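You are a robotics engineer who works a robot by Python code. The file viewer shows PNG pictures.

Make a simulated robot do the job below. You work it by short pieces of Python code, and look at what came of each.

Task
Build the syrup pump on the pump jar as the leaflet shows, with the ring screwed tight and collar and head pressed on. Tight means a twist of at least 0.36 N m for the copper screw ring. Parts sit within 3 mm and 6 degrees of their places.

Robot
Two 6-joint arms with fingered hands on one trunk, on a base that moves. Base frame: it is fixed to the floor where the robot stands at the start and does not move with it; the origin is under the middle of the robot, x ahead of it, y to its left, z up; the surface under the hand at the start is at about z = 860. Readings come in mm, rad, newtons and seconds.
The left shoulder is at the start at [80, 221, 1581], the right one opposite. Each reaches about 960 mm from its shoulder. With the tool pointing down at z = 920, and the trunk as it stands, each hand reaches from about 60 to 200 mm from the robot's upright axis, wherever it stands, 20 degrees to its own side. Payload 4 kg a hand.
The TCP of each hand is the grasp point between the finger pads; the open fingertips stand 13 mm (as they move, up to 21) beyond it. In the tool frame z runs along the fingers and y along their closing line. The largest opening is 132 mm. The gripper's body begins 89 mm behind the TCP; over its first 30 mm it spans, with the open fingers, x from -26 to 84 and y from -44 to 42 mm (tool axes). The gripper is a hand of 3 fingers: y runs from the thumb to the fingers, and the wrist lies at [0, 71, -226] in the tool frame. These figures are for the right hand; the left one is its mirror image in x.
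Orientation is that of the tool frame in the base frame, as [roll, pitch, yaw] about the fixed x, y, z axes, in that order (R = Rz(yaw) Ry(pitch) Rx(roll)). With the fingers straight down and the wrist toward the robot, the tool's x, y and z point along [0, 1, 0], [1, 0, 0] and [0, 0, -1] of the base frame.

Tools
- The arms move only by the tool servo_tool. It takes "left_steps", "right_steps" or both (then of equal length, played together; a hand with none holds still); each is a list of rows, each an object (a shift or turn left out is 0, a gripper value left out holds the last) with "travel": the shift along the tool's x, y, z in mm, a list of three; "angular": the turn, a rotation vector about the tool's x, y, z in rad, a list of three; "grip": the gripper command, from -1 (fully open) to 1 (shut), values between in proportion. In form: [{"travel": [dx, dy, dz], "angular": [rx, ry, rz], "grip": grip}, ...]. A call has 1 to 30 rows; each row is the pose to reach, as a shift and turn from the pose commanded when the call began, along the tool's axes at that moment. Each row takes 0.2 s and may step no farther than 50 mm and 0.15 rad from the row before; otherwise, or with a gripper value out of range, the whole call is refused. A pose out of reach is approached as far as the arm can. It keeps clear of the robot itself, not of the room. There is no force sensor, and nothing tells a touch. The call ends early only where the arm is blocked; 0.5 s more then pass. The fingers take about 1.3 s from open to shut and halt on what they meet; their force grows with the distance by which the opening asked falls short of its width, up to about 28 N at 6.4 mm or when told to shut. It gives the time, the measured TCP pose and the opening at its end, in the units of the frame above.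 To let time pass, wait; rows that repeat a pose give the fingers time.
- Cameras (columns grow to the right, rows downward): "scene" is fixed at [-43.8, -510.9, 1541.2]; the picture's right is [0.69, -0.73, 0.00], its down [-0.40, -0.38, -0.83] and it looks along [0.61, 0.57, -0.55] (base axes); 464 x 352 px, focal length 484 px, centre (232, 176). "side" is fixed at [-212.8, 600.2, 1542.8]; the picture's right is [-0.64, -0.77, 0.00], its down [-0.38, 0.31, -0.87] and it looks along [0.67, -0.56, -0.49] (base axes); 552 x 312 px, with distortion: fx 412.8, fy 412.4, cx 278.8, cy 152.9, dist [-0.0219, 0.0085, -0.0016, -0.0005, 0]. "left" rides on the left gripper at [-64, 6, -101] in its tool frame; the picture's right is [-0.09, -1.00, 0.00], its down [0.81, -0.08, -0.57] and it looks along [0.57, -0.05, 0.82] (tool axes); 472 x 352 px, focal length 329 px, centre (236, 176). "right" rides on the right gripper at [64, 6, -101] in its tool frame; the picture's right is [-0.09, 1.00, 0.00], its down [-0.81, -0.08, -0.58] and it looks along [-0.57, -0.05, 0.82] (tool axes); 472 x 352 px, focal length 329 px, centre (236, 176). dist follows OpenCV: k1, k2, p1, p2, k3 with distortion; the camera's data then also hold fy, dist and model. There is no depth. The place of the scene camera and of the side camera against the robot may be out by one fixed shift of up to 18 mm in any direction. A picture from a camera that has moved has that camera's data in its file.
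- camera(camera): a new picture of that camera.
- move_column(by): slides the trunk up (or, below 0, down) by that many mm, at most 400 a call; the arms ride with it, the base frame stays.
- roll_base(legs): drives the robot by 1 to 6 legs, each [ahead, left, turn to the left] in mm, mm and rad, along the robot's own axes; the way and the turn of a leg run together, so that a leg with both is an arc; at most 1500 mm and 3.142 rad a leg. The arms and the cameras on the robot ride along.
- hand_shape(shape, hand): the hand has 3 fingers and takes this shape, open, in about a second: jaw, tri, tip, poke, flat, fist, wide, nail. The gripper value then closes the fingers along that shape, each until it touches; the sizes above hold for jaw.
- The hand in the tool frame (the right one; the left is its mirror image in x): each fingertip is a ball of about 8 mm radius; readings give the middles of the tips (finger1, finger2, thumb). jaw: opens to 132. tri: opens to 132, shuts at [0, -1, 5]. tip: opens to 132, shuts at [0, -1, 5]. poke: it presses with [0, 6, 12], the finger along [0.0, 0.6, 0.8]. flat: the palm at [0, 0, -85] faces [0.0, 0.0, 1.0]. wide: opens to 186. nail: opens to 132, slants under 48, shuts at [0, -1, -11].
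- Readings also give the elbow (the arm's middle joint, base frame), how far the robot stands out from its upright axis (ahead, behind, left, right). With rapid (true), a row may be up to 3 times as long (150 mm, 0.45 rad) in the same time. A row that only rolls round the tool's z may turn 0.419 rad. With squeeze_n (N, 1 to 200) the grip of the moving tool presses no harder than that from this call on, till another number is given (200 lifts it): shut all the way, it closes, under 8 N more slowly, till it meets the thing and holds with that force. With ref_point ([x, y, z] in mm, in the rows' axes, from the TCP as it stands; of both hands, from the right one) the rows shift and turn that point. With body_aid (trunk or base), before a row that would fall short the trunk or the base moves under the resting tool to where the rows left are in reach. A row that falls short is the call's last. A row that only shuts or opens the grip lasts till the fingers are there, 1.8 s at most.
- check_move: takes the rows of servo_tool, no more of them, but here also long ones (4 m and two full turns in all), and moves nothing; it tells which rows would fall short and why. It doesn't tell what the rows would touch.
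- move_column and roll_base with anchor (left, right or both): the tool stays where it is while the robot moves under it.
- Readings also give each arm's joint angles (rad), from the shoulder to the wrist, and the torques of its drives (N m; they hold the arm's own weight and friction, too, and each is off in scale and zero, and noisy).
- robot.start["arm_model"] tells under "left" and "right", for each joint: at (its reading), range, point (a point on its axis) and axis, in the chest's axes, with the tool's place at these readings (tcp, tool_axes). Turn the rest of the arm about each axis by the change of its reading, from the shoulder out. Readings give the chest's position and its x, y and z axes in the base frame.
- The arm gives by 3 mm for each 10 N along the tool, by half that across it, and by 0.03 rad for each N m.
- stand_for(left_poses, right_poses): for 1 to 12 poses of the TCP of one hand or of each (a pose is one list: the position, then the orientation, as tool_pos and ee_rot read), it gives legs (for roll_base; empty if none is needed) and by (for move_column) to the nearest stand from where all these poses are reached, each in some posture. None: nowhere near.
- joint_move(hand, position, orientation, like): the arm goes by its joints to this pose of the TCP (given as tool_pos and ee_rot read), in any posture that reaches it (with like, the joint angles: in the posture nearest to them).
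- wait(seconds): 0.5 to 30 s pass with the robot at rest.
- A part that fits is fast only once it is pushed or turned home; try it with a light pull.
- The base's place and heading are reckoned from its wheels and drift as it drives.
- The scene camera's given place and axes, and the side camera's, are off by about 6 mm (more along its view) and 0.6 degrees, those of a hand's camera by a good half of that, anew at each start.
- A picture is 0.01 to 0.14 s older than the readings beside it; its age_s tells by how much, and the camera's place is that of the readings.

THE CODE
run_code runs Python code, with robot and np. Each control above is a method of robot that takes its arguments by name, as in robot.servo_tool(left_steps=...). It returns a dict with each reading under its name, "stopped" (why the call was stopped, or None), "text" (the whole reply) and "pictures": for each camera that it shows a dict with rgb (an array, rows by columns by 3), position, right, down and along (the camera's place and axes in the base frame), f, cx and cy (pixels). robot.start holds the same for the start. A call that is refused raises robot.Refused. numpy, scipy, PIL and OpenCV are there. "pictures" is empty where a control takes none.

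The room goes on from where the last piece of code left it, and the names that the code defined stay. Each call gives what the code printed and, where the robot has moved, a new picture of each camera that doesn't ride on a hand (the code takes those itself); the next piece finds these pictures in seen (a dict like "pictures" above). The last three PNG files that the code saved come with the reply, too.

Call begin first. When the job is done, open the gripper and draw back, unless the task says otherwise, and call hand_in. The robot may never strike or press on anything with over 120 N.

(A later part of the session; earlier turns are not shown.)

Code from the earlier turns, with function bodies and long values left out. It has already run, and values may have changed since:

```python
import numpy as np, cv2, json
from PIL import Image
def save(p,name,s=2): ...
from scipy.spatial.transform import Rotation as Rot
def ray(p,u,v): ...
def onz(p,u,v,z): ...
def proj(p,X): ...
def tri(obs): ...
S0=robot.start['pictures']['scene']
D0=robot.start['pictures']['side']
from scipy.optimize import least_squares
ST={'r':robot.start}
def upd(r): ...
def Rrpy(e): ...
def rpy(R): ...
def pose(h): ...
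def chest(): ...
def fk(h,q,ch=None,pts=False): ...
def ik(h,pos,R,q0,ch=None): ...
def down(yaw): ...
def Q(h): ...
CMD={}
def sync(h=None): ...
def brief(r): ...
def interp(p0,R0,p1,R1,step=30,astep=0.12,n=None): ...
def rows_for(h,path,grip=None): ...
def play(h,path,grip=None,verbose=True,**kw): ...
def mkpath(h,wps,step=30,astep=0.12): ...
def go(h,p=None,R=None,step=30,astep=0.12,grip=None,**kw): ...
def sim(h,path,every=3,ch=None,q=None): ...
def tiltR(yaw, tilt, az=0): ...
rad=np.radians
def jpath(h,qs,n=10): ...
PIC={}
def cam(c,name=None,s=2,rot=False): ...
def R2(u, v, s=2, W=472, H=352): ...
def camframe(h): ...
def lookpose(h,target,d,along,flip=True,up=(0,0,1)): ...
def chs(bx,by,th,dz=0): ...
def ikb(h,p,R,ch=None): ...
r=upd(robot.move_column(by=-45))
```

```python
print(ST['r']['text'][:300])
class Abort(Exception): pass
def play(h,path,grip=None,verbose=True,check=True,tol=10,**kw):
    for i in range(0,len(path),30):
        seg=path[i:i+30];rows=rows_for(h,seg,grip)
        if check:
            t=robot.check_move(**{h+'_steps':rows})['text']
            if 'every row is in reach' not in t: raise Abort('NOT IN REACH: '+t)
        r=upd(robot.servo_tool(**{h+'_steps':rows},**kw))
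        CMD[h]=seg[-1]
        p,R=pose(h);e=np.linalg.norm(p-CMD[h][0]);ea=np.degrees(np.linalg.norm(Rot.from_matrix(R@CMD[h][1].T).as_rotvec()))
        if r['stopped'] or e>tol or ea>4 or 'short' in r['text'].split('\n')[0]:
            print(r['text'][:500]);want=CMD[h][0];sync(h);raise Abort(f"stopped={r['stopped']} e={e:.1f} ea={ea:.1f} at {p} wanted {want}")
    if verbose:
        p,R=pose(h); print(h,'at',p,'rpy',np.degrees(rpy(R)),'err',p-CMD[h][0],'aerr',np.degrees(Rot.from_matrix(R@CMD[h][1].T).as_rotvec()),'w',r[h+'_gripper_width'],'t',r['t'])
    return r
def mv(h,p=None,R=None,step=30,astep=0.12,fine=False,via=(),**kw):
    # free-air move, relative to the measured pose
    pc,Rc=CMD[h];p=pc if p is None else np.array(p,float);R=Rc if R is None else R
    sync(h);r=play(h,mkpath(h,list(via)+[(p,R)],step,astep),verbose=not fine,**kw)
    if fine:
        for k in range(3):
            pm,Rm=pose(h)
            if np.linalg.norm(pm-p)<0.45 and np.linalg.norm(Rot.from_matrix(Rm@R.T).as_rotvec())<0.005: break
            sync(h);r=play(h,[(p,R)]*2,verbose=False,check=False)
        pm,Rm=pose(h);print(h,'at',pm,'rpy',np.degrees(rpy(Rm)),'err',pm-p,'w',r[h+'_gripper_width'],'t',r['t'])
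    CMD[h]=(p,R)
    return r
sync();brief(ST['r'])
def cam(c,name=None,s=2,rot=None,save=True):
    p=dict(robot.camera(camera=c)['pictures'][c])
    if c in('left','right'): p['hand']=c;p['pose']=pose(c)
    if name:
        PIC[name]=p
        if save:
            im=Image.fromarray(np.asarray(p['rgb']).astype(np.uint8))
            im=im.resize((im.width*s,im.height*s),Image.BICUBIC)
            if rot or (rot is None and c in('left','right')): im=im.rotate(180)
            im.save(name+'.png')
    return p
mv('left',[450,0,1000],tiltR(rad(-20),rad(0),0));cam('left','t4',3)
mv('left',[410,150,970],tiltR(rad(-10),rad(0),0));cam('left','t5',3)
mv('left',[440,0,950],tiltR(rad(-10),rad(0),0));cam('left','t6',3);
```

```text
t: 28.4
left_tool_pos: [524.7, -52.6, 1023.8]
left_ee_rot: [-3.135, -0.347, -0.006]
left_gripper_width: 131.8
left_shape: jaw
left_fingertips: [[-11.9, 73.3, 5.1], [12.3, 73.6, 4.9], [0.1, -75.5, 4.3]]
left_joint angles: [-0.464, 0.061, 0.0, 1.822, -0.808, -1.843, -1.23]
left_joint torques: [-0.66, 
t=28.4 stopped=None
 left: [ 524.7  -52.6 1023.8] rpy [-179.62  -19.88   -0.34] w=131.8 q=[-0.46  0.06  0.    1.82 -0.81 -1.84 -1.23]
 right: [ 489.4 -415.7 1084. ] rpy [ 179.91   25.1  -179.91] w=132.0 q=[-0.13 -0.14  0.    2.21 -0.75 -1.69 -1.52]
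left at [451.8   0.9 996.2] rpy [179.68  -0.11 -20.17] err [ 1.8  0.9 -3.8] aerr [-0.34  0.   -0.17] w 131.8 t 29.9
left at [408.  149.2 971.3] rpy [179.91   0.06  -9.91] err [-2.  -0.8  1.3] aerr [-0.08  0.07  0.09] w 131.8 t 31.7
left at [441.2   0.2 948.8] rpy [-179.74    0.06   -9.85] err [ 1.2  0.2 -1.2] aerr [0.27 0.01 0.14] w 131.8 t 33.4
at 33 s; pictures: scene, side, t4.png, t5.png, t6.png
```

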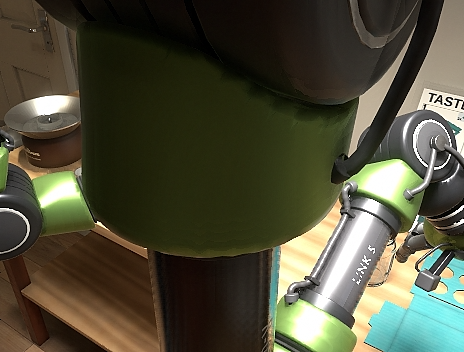

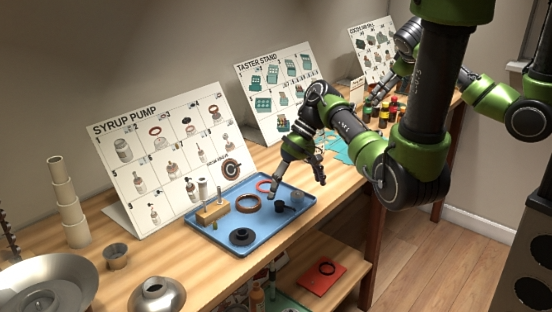

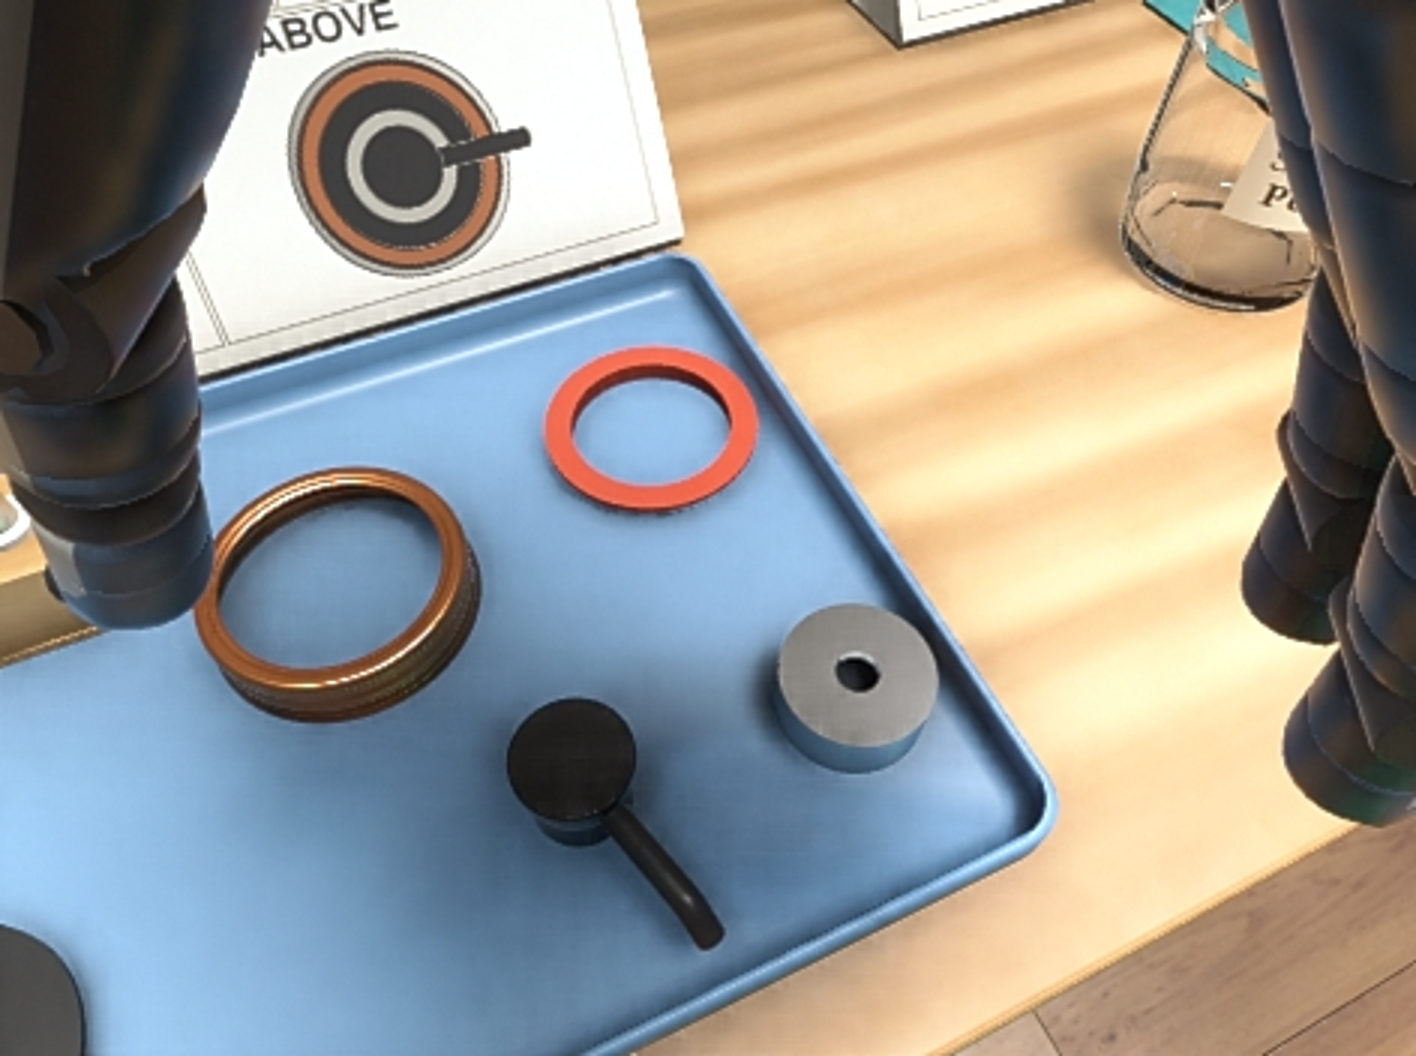

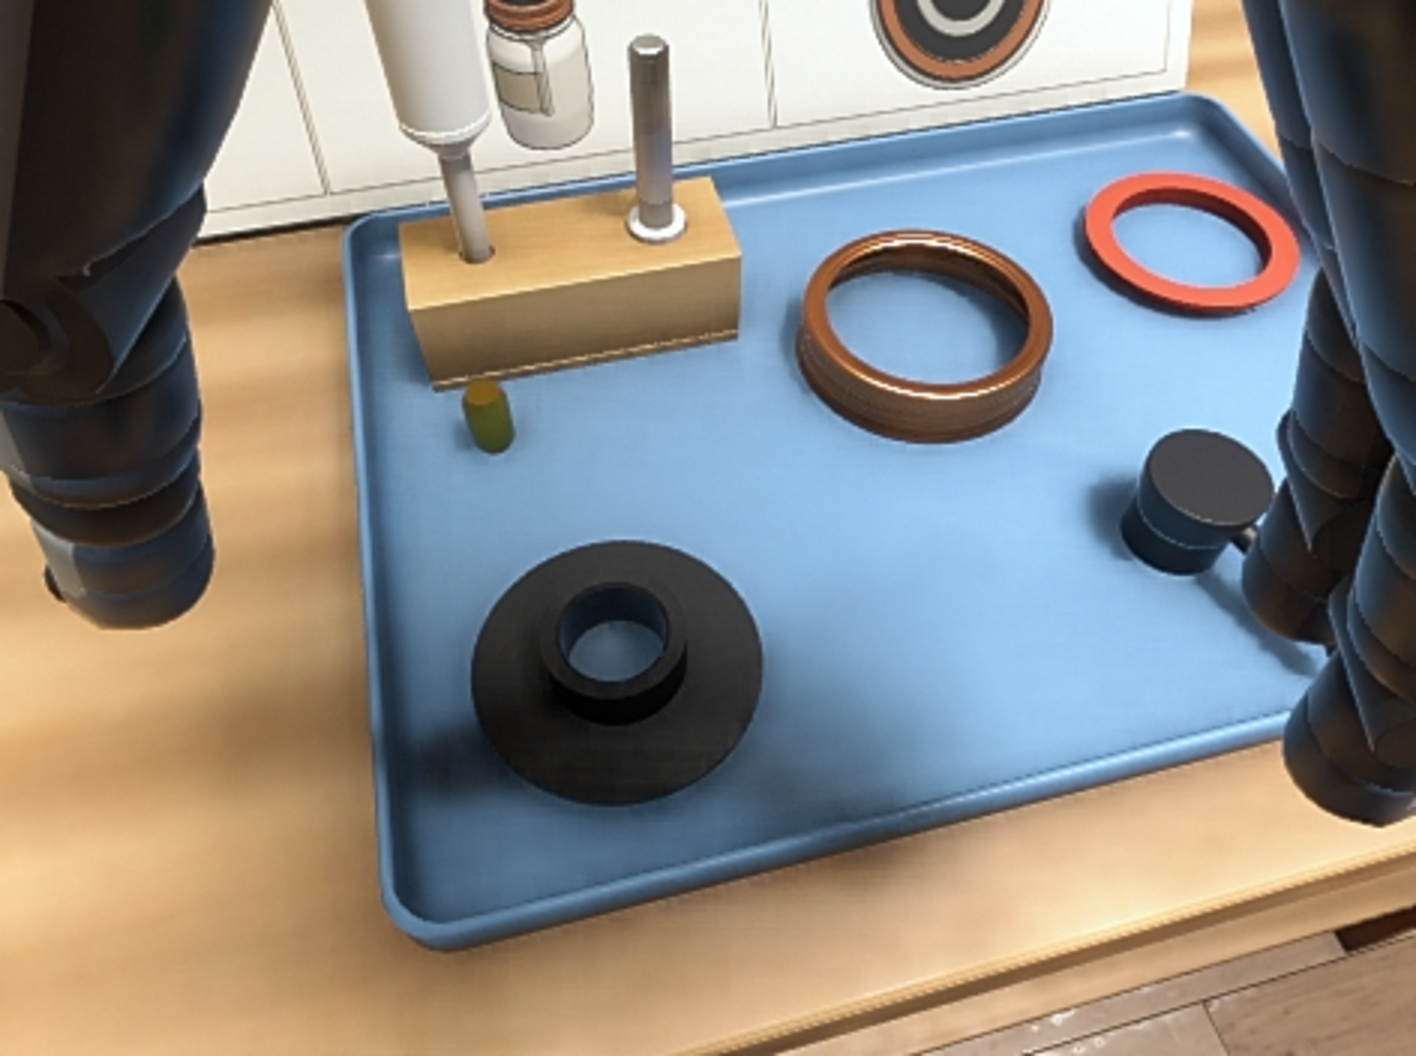

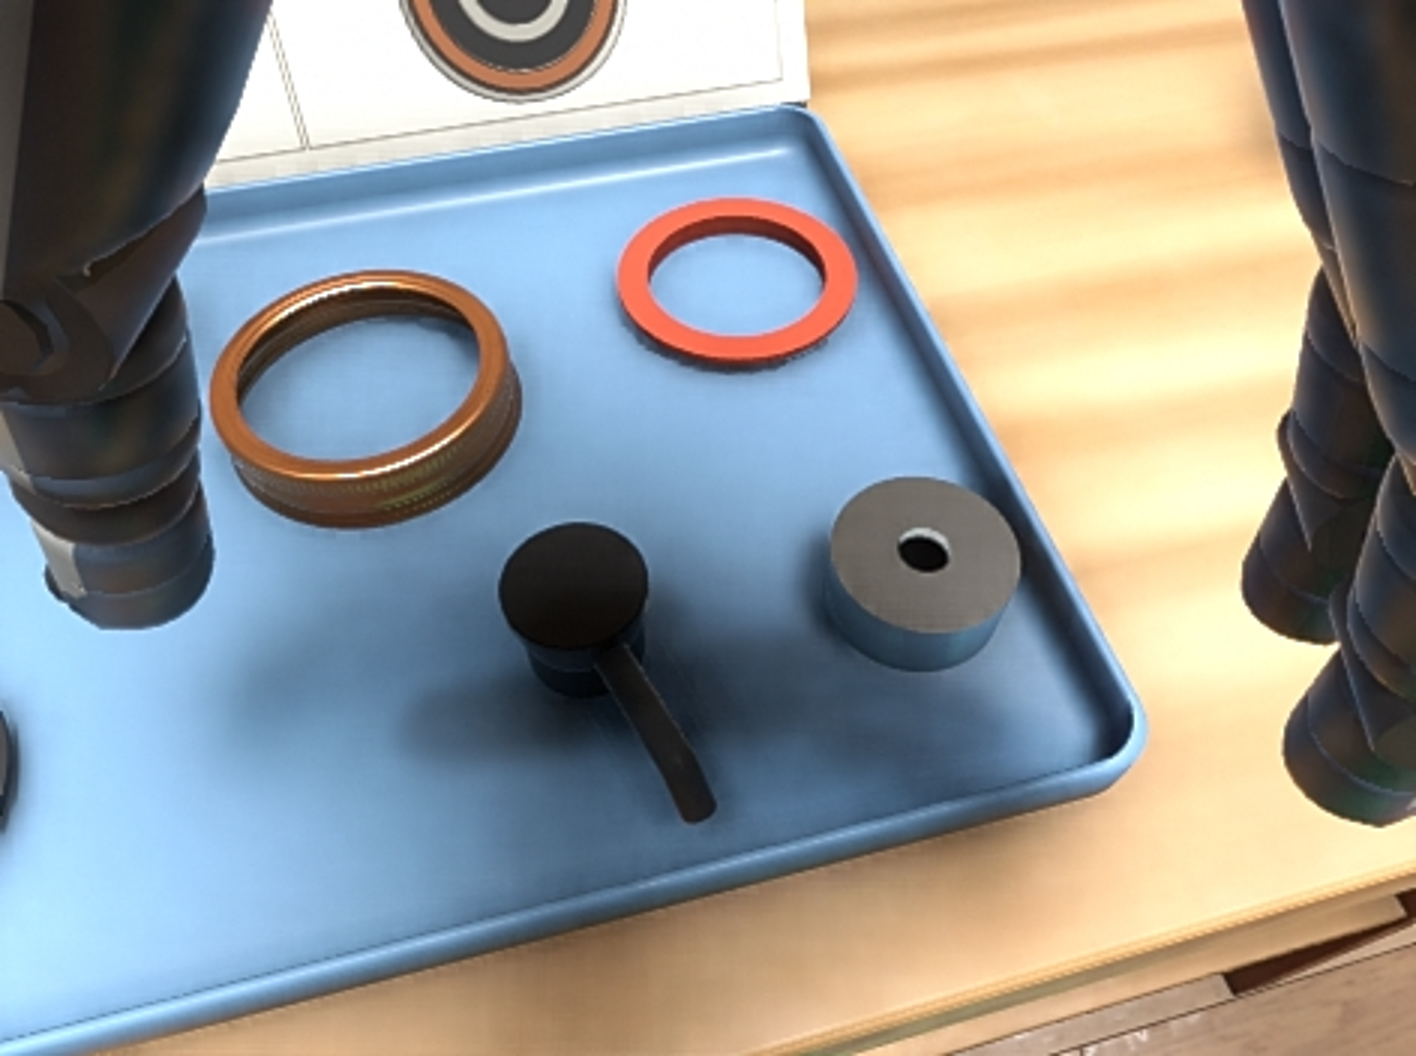

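```python
views=[([480,-20,930],tiltR(rad(-10),0)),([500,0,960],tiltR(rad(-60),0)),([540,30,950],tiltR(rad(-90),0)),([520,-20,950],tiltR(rad(10),rad(8))),([570,-10,940],tiltR(rad(-30),rad(-12))),([480,-20,930],tiltR(rad(0),rad(25))),([470,-40,950],tiltR(rad(45),rad(15),rad(45))),([470,30,980],tiltR(rad(-35),rad(10),rad(-35)))]
for i,(p,R) in enumerate(views):
    try:
        mv('left',p,R);cam('left',f'c{i}',1,save=False)
    except Abort as e: print(i,e)
for k,p in PIC.items():
    if 'pose' in p:
        P,R=p['pose'];print(k,R.T@(p['position']-P),np.degrees(Rot.from_matrix(R.T@np.c_[p['right'],p['down'],p['along']]).as_rotvec()),p['age_s'])
def sheet(names,fn,cols=3,rot=True,s=1):
    ims=[np.asarray(PIC[n]['rgb']).astype(np.uint8) if isinstance(n,str) else n for n in names]
    if rot: ims=[i[::-1,::-1] for i in ims]
    while len(ims)%cols: ims.append(np.zeros_like(ims[0]))
    a=np.vstack([np.hstack(ims[i:i+cols]) for i in range(0,len(ims),cols)])
    im=Image.fromarray(a);im.resize((int(im.width*s),int(im.height*s)),Image.BICUBIC).save(fn)
sheet([k for k in PIC if k[0]=='c'],'sheet.png')
```

```text
left at [480.1 -19.4 931. ] rpy [179.85  -0.17  -9.91] err [0.1 0.6 1. ] aerr [-0.18 -0.14  0.09] w 131.8 t 34.5
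left at [500.6   0.8 959.9] rpy [-179.68    0.11  -60.33] err [ 0.6  0.8 -0.1] aerr [ 0.26 -0.22 -0.33] w 131.8 t 36.6
left at [537.3  26.4 950.2] rpy [179.85   0.17 -87.83] err [-2.7 -3.6  0.2] aerr [0.17 0.15 2.17] w 131.8 t 38.1
left at [519.9 -20.8 950.8] rpy [178.36  -7.79   9.85] err [-0.1 -0.8  0.8] aerr [-0.25  0.04 -0.27] w 131.8 t 41.7
left at [570.5  -8.4 940.2] rpy [174.12  10.49 -30.54] err [0.5 1.6 0.2] aerr [ 0.22  0.   -0.02] w 131.8 t 43.7
left at [481.2 -20.5 930. ] rpy [179.85 -25.21   0.06] err [ 1.2 -0.5  0. ] aerr [-0.13 -0.21 -0.01] w 131.8 t 45.8
6 NOT IN REACH: left hand would fall short: row 5, 6, 7 (row 5: joint 5 at its end (1 is at the shoulder); short by 5.0 mm and 0.105 rad; no clear posture reaches the last pose from here; it does with the base -141.0 mm ahead and -141.0 to the left; it does with the tool turned by [0.017, -0.506, -0.087] rad about the base axes; with body_aid the robot looks for a place from which the rows are in reach)
left fingertips at the last pose, as now bent (base frame): [[514.0, -100.0, 941.0], [530.0, -84.0, 947.0], [416.0, 13.0, 945.0]]
left at [469.4  29.3 978.7] rpy [-179.97   -9.97  -35.07] err [-0.6 -0.7 -1.3] aerr [ 0.04  0.01 -0.06] w 131.8 t 47.6
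t4 [ -64.08    5.96 -101.1 ] [-26.52  29.21 -91.88] 0.036
t5 [ -63.02    6.08 -100.13] [-26.45  29.18 -92.03] 0.028
t6 [ -64.62    5.57 -100.46] [-26.59  29.18 -91.98] 0.052
c0 [-64.33   6.88 -99.68] [-26.47  29.23 -92.12] 0.041
c1 [-63.56   5.01 -99.6 ] [-26.54  29.04 -92.03] 0.034
c2 [ -64.28    6.45 -100.19] [-26.49  29.23 -92.01] 0.041
c3 [-63.21   6.37 -99.45] [-26.42  29.04 -92.06] 0.024
c4 [-64.13   5.27 -99.99] [-26.47  29.12 -92.16] 0.034
c5 [ -65.87    6.66 -100.96] [-26.61  29.07 -92.06] 0.027
c7 [-65.2    4.84 -99.7 ] [-26.46  29.2  -92.09] 0.052
at 48 s; pictures: scene, side, sheet.png
```

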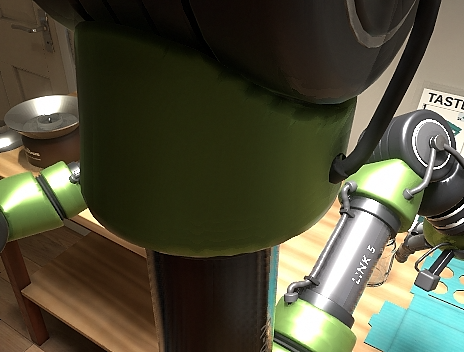

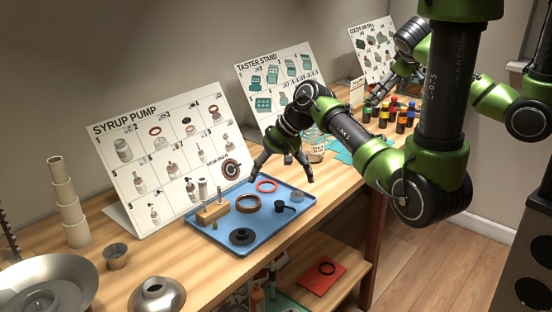

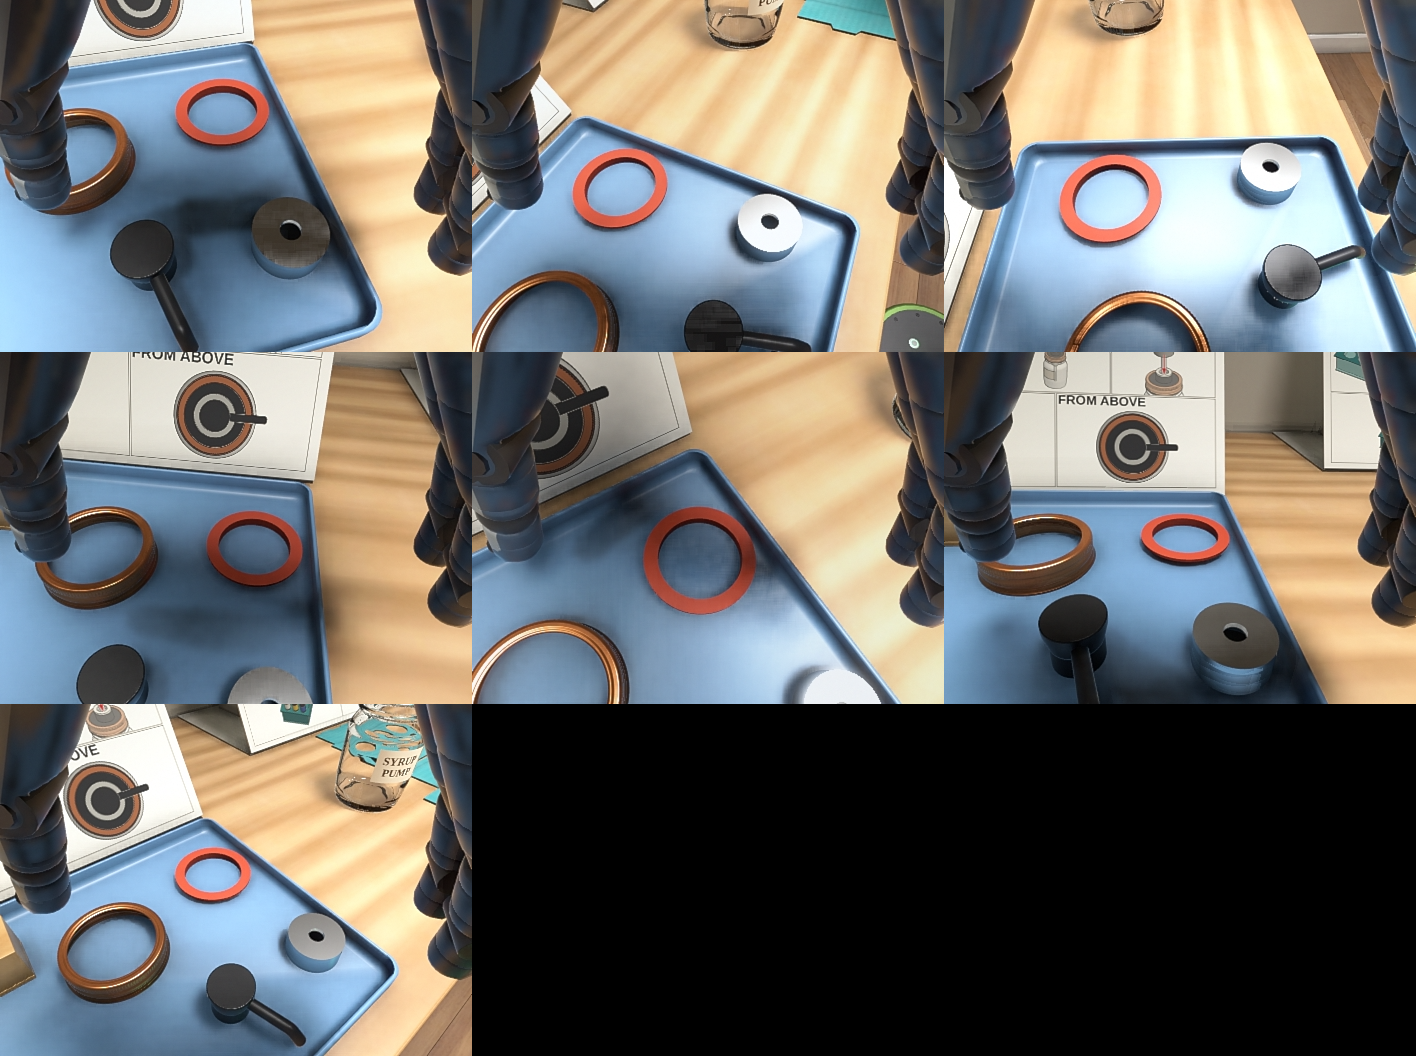

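```python
def rep():
    r=robot.camera(camera='left');p=r['pictures']['left'];P,R=pose('left')
    print(ST['r']['t'],P,p['position'],R.T@(p['position']-P),chest()[0],Q('left').round(3).tolist(),fk('left',Q('left'))[0]-P)
    return r
r=rep();print(r.keys())
for k in range(3):
    upd(robot.wait(seconds=0.7));rep()
play('left',[(CMD['left'][0]+[0,0,5],CMD['left'][1])]);rep()
for k in range(3):
    upd(robot.wait(seconds=0.5));rep()
play('left',[(CMD['left'][0]+[40,0,0],CMD['left'][1])]);rep()
for k in range(3):
    upd(robot.wait(seconds=0.5));rep()
```

```text
47.6 [469.4  29.3 978.7] [ 399.9   72.1 1065.6] [-65.2    4.84 -99.7 ] [  12.4 -166.1 1537.5] [-0.199, -0.18, 0.0, 1.974, -0.578, -1.365, -1.929] [-3.06 -0.14  0.77]
dict_keys(['stopped', 'text', 'taken', 'pictures'])
48.3 [468.5  30.9 979.1] [ 398.5   71.6 1065.6] [-64.48   6.84 -99.17] [  12.5 -166.1 1537.5] [-0.199, -0.182, 0.0, 1.977, -0.579, -1.365, -1.927] [-2.44 -1.56  0.9 ]
49.0 [468.5  30.9 979. ] [ 398.5   71.6 1065.5] [-64.48   6.84 -99.17] [  12.5 -166.1 1537.5] [-0.199, -0.182, 0.0, 1.976, -0.579, -1.365, -1.927] [-2.62 -1.52  0.59]
49.7 [468.5  30.9 979.1] [ 398.5   71.6 1065.5] [-64.5    6.84 -99.07] [  12.5 -166.1 1537.5] [-0.199, -0.182, 0.0, 1.976, -0.579, -1.365, -1.927] [-2.62 -1.52  0.49]
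left at [468.3  30.3 982.7] rpy [-179.97   -9.97  -35.07] err [-1.7  0.3 -2.3] aerr [ 0.04  0.01 -0.06] w 131.8 t 50.3
50.3 [468.3  30.3 982.7] [ 399.4   71.5 1069.9] [-63.76   5.8  -99.75] [  12.5 -166.1 1537.5] [-0.197, -0.18, 0.0, 1.988, -0.576, -1.375, -1.936] [-1.98 -0.55  1.63]
50.8 [468.4  30.3 983. ] [ 399.5   71.5 1070.2] [-63.76   5.8  -99.75] [  12.5 -166.1 1537.5] [-0.197, -0.18, 0.0, 1.988, -0.576, -1.375, -1.937] [-2.21 -0.5   1.27]
51.3 [468.5  30.3 983. ] [ 399.5   71.5 1070.2] [-63.84   5.86 -99.76] [  12.5 -166.1 1537.5] [-0.197, -0.18, 0.0, 1.988, -0.576, -1.375, -1.937] [-2.31 -0.5   1.27]
51.8 [468.4  30.3 983. ] [ 399.5   71.5 1070.1] [-63.78   5.8  -99.65] [  12.5 -166.1 1537.5] [-0.197, -0.18, 0.0, 1.988, -0.576, -1.375, -1.937] [-2.21 -0.5   1.27]
left at [508.9  28.  983.2] rpy [-179.97   -9.97  -35.07] err [-1.1 -2.  -1.8] aerr [ 0.04  0.01 -0.06] w 131.8 t 52.8
52.8 [508.9  28.  983.2] [ 439.7   70.7 1071.8] [ -64.61    4.75 -101.32] [  12.3 -166.  1537.5] [-0.182, -0.073, 0.0, 1.887, -0.569, -1.372, -1.953] [-2.5  -0.64  2.29]
53.3 [510.6  28.4 984.4] [ 440.2   69.7 1071.5] [-65.04   6.58 -99.87] [  13.5 -168.  1538. ] [-0.182, -0.073, 0.0, 1.887, -0.569, -1.37, -1.953] [-3.   -3.12  1.34]
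53.8 [510.2  28.4 984.4] [ 439.9   69.8 1071.5] [-65.02   6.44 -99.87] [  13.1 -167.9 1538. ] [-0.182, -0.073, 0.0, 1.885, -0.569, -1.37, -1.953] [-3.19 -2.95  0.67]
54.3 [508.7  27.5 983.1] [ 439.7   69.8 1071.6] [ -64.24    4.96 -101.15] [  13.1 -167.4 1538.4] [-0.182, -0.073, 0.0, 1.887, -0.569, -1.37, -1.953] [-1.28 -1.62  3.23]
at 54 s; pictures: scene, side
```

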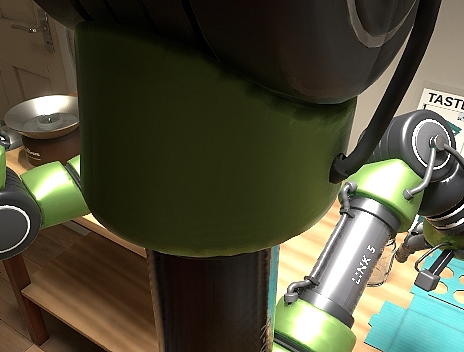

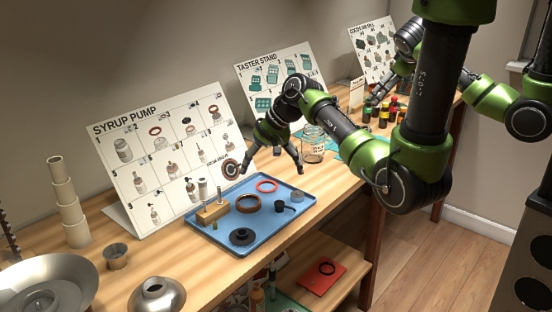

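```python
from scipy.ndimage import map_coordinates, gaussian_filter
CAL={'left':np.zeros(6),'right':np.zeros(6)}
def cc(p,cal=None):
    h=p.get('hand')
    if h is None: return p
    cal=CAL[h] if cal is None else cal
    Rc=np.c_[p['right'],p['down'],p['along']];U,_,Vt=np.linalg.svd(Rc);Rc=U@Vt
    q=dict(p);q['hand']=None;q['position']=np.array(p['position'])+Rc@cal[:3]
    R=Rc@Rot.from_rotvec(cal[3:6]/100).as_matrix();q['right'],q['down'],q['along']=R.T
    q['cx']=p['cx']-0.5;q['cy']=p['cy']-0.5
    return q
for k in ('t1','t2','t3'): PIC[k]['hand']='left'
def circ(C,r,th,B=None):
    P=np.c_[r*np.cos(th),r*np.sin(th),0*th]
    if B is not None: P=P@B.T
    return np.array(C)+P
def arc(p,C,kind,n=48):
    a0=np.arctan2(C[1]-p['position'][1],C[0]-p['position'][0])
    if kind=='all': lo,hi=-180,175
    elif kind=='far': lo,hi=-85,85
    elif kind=='near': lo,hi=100,260
    else: lo,hi=kind
    return a0+rad(np.linspace(lo,hi,n))
def normals(q,C,r,th,B=None):
    uv=proj(q,circ(C,r,th,B));t=proj(q,circ(C,r,th+0.01,B))-uv;n=np.c_[t[:,1],-t[:,0]];n/=np.linalg.norm(n,axis=1)[:,None]
    o=proj(q,circ(C,r*1.02,th,B))-uv;n*=np.sign((n*o).sum(1))[:,None]
    return uv,n
def findedge(p,uv,n,w,mode=None,thr=6):
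    im=np.asarray(p['rgb']).astype(float)
    s=np.arange(-w-1,w+1.01,0.25);X=uv[:,None,:]+n[:,None,:]*s[None,:,None]
    V=np.stack([map_coordinates(im[...,c],[X[...,1],X[...,0]],order=1,mode='nearest') for c in range(3)],-1)
    V=gaussian_filter(V,(0,2,0));G=np.gradient(V,0.25,axis=1)
    g=np.linalg.norm(G,axis=2)/1.7 if mode is None else G@np.array(mode,float)
    g[:,:4]=-1e9;g[:,-4:]=-1e9
    i=g.argmax(1);k=np.arange(len(i));ok=(g[k,i]>thr)&(i>4)&(i<len(s)-5)
    a,b,c=g[k,np.clip(i-1,0,None)],g[k,i],g[k,np.clip(i+1,None,len(s)-1)]
    d=s[i]+0.25*np.clip(0.5*(a-c)/(a-2*b+c-1e-9),-1,1)
    ok&=(uv[:,0]>3)&(uv[:,0]<im.shape[1]-4)&(uv[:,1]>3)&(uv[:,1]<im.shape[0]-4)
    return uv+n*d[:,None],ok
def fit(model,x0,names,ws=(8,5,3,2,2),calfit=None,prior=None,verbose=True):
    # model(x)-> list of (C,r,kind,mode[,names])
    x=np.array(x0,float);nx=len(x)
    if calfit: x=np.r_[x,CAL[calfit]]
    getc=lambda p,x: cc(p,x[nx:]) if calfit and p.get('hand')==calfit else cc(p)
    for w in ws:
        obs=[]
        for nm in names:
            p=PIC[nm];q=getc(p,x)
            for j,m in enumerate(model(x[:nx])):
                if len(m)>4 and m[4] is not None and nm not in m[4]: continue
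                C,r,kind,mode=m[:4];B=m[5] if len(m)>5 else None
                if (np.array(C)-q['position'])@q['along']<20: continue
                th=arc(q,C,kind);uv,n=normals(q,C,r,th,B);e,ok=findedge(p,uv,n,w,mode)
                if ok.sum()>4: obs.append((nm,j,th[ok],e[ok],n[ok]))
        def res(x,split=False):
            M=model(x[:nx]);qs={nm:getc(PIC[nm],x) for nm in names}
            out=[((proj(qs[nm],circ(M[j][0],M[j][1],th,M[j][5] if len(M[j])>5 else None))-e)*n).sum(1) for nm,j,th,e,n in obs]
            if split: return out
            if prior is not None: out.append(prior(x[:nx]))
            if calfit: out.append(x[nx:]/np.array([3,3,3,.5,.5,.5]))
            return np.concatenate(out)
        x=least_squares(res,x,loss='cauchy',f_scale=max(0.4,w/5)).x
    if verbose:
        out=res(x,True)
        print('med res',{nm:round(float(np.median(np.abs(np.concatenate([o for o,ob in zip(out,obs) if ob[0]==nm] or [[9]])))),2) for nm in names})
    fit.obs=obs
    return x
def overlay(nm,circles,fn=None,s=3,box=None,pts=None,gain=1,gamma=1):
    p=PIC[nm];q=cc(p);a=np.asarray(p['rgb']).astype(float);a=np.clip(255*(a*gain/255)**gamma,0,255).astype(np.uint8)
    a=cv2.resize(a,None,fx=s,fy=s,interpolation=cv2.INTER_CUBIC)
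    for m in circles:
        uv=proj(q,circ(m[0],m[1],np.linspace(0,2*np.pi,49),m[5] if len(m)>5 else None))
        for u,v in uv: cv2.circle(a,(int(round((u+.5)*s-.5)),int(round((v+.5)*s-.5))),1,(0,255,0),-1)
    if pts is not None:
        for u,v in proj(q,pts): cv2.drawMarker(a,(int(round((u+.5)*s-.5)),int(round((v+.5)*s-.5))),(255,0,255),cv2.MARKER_CROSS,10,1)
    if box is not None:
        C,hw=box;u,v=proj(q,C)[0];u=int(u*s);v=int(v*s);hw=int(hw*s)
        a=np.pad(a,((hw*4,hw*4),(hw*4,hw*4),(0,0)))[v+3*hw:v+5*hw,u+3*hw:u+5*hw]
    if p.get('hand') and p['down'][2]>0: a=a[::-1,::-1]
    a=np.ascontiguousarray(a)
    if fn: Image.fromarray(a).save(fn)
    return a
def T(*o,s=3): return tri([(cc(PIC[n]),*R2(u,v,s)) for n,u,v in o])
print(T(('t4',651,427),('t6',737,277),('t5',1192,238),('t3',587,890)))
print(T(('t4',857,674),('t6',923,550)))
print(T(('t4',571,759),('t6',573,585),('t5',1207,477)))
print(T(('t4',333,577),('t6',358,372),('t5',927,312),('t1',503,836)))
```

```text
(array([584.25, -17.82, 869.71]), [array([-0.6, -0.8]), array([ 0.7, -0.5]), array([-0.5, -0.2]), array([0.1, 2. ])])
(array([486.3 , -46.86, 879.83]), [array([-0.4,  0.1]), array([ 0.6, -0.1])])
(array([479.93,  24.34, 885.99]), [array([-0.5, -0. ]), array([0.5, 0. ]), array([0.1, 0.1])])
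(array([547.25,  75.47, 879.18]), [array([-0.4, -0.7]), array([-0.2, -0.8]), array([-1.1, -0.7]), array([0.9, 2.1])])
at 54 s; pictures: none, as the robot has not moved
```

```python
NM=['t1','t2','t3','t4','t5','t6','c0','c1','c2','c3','c4','c5','c7']
red_out=[-0.6,0.3,0.6];red_in=[0.6,-0.3,-0.6]
colN=['t4','t6','c0','c1','c2','c5','c7'];hdN=['t4','t5','t6','c0','c2','c3','c5','c7']
def model(x):
    return [([x[0],x[1],x[2]],x[3],'far',red_out),([x[0],x[1],x[2]],x[4],'near',red_in),
            ([x[0],x[1],x[2]-x[5]],x[3],'near',red_out),([x[0],x[1],x[2]-x[6]],x[4],(-60,60),red_in),
            (x[7:10],x[10],'far',None,colN),(x[7:10],x[10],(130,230),None,colN),(x[11:14],x[14],'far',None,hdN)]
x0=[584.2,-17.8,869.7,32.5,24.5,2,7,486.3,-46.9,880,19.5,480,24.3,886,14.5]
x=fit(model,x0,NM,ws=(6,4,3));print(x)
x=fit(model,x,NM,ws=(4,3,2,2),calfit='left');print(x[:15],x[15:])
CAL['left']=x[15:];XG=x[:15]
sheet([overlay(n,model(XG),s=2) for n in ('t4','c0','c1','c5')],'o.png',2,rot=False)
```

```text
med res {'t1': 0.44, 't2': 0.73, 't3': 0.4, 't4': 0.63, 't5': 0.57, 't6': 0.34, 'c0': 0.92, 'c1': 1.62, 'c2': 1.38, 'c3': 1.39, 'c4': 0.52, 'c5': 0.84, 'c7': 1.29}
[587.38 -17.26 868.78  32.31  24.67   3.65   6.87 487.76 -48.11 877.72  19.75 480.89  24.11 886.14  14.07]
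med res {'t1': 0.17, 't2': 0.13, 't3': 0.22, 't4': 0.51, 't5': 0.43, 't6': 0.26, 'c0': 0.52, 'c1': 1.0, 'c2': 0.18, 'c3': 1.22, 'c4': 0.94, 'c5': 0.26, 'c7': 0.88}
[588.94 -16.57 869.97  32.27  24.37   1.95   6.37 489.3  -46.18 879.86  19.47 481.89  25.   887.5   14.37] [ 2.87  1.44  2.01 -0.18 -0.54 -0.58]
at 54 s; pictures: o.png
```

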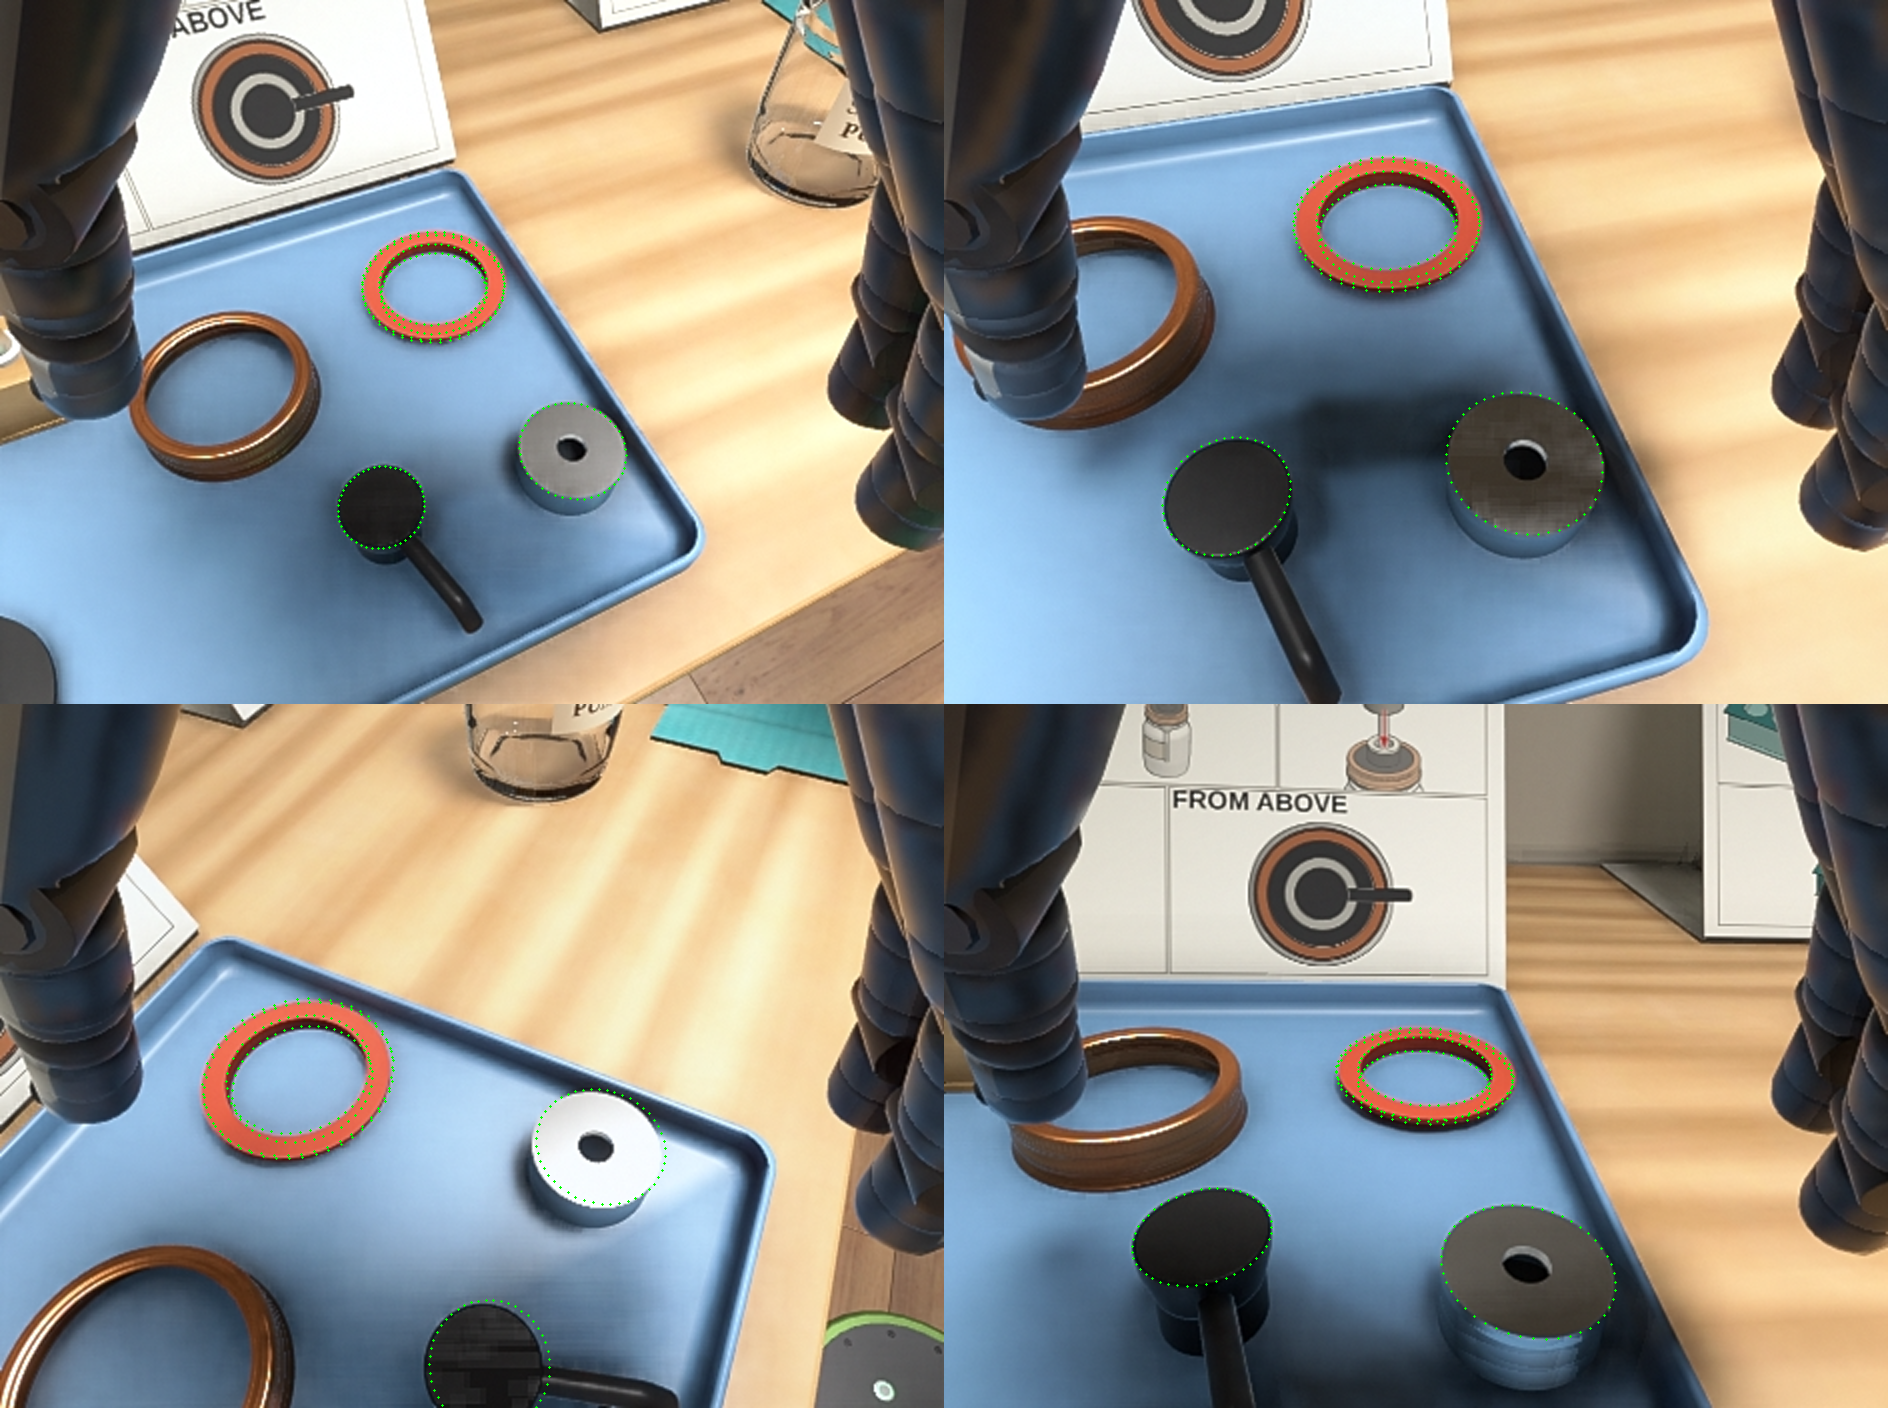

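```python
J=np.array([621,-232,978.])
def offs(yaw,d): return np.array([-d*np.cos(yaw),-d*np.sin(yaw),0])
mv('left',[500,-50,1040],tiltR(rad(-40),0))
views=[(J+offs(rad(-45),40)+[0,0,50],tiltR(rad(-45),0)),(J+offs(rad(-85),30)+[0,0,45],tiltR(rad(-85),0)),(J+offs(rad(-10),30)+[0,0,45],tiltR(rad(-10),0)),(J+offs(rad(-45),0)+[0,0,45],tiltR(rad(-45),rad(-12),rad(-45))),(J+offs(rad(-30),90)+[0,0,10],tiltR(rad(-30),rad(25),rad(-30)))]
for i,(p,R) in enumerate(views):
    try:
        if i==4: mv('left',p+[0,0,40],R)
        mv('left',p,R);upd(robot.wait(seconds=0.5));cam('left',f'j{i}',2,save=False)
    except Abort as e: print(i,e)
sheet([f'j{i}' for i in range(4)],'sheet.png',2,s=2)
overlay('j4',[],'o.png');
```

```text
left at [ 500.3  -47.5 1038.9] rpy [179.74  -0.11 -39.88] err [ 0.3  2.5 -1.1] aerr [-0.28  0.08  0.12] w 131.8 t 55.7
left at [ 594.3 -205.2 1030.5] rpy [179.85   0.52 -44.75] err [ 1.58 -1.48  2.5 ] aerr [0.26 0.47 0.25] w 131.8 t 58.3
left at [ 618.7 -200.8 1022.9] rpy [-179.39   -0.11  -85.08] err [ 0.31  1.31 -0.1 ] aerr [-0.06 -0.61 -0.08] w 131.8 t 60.8
left at [ 590.2 -227.1 1021.3] rpy [-179.85    0.    -10.2 ] err [-1.26 -0.31 -1.7 ] aerr [ 0.15 -0.03 -0.2 ] w 131.8 t 64.0
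left at [ 623.7 -232.6 1023.1] rpy [179.97  12.09 -44.81] err [ 2.7 -0.6  0.1] aerr [0.04 0.09 0.2 ] w 131.8 t 66.3
left at [ 540.2 -185.6 1027.9] rpy [179.79 -24.98 -29.91] err [-2.86  1.4  -0.1 ] aerr [-0.15  0.11  0.  ] w 131.8 t 68.6
left at [ 542.6 -188.5  989. ] rpy [179.79 -24.98 -29.91] err [-0.46 -1.5   1.  ] aerr [-0.15  0.11  0.  ] w 131.8 t 69.6
at 70 s; pictures: scene, side, sheet.png, o.png
```

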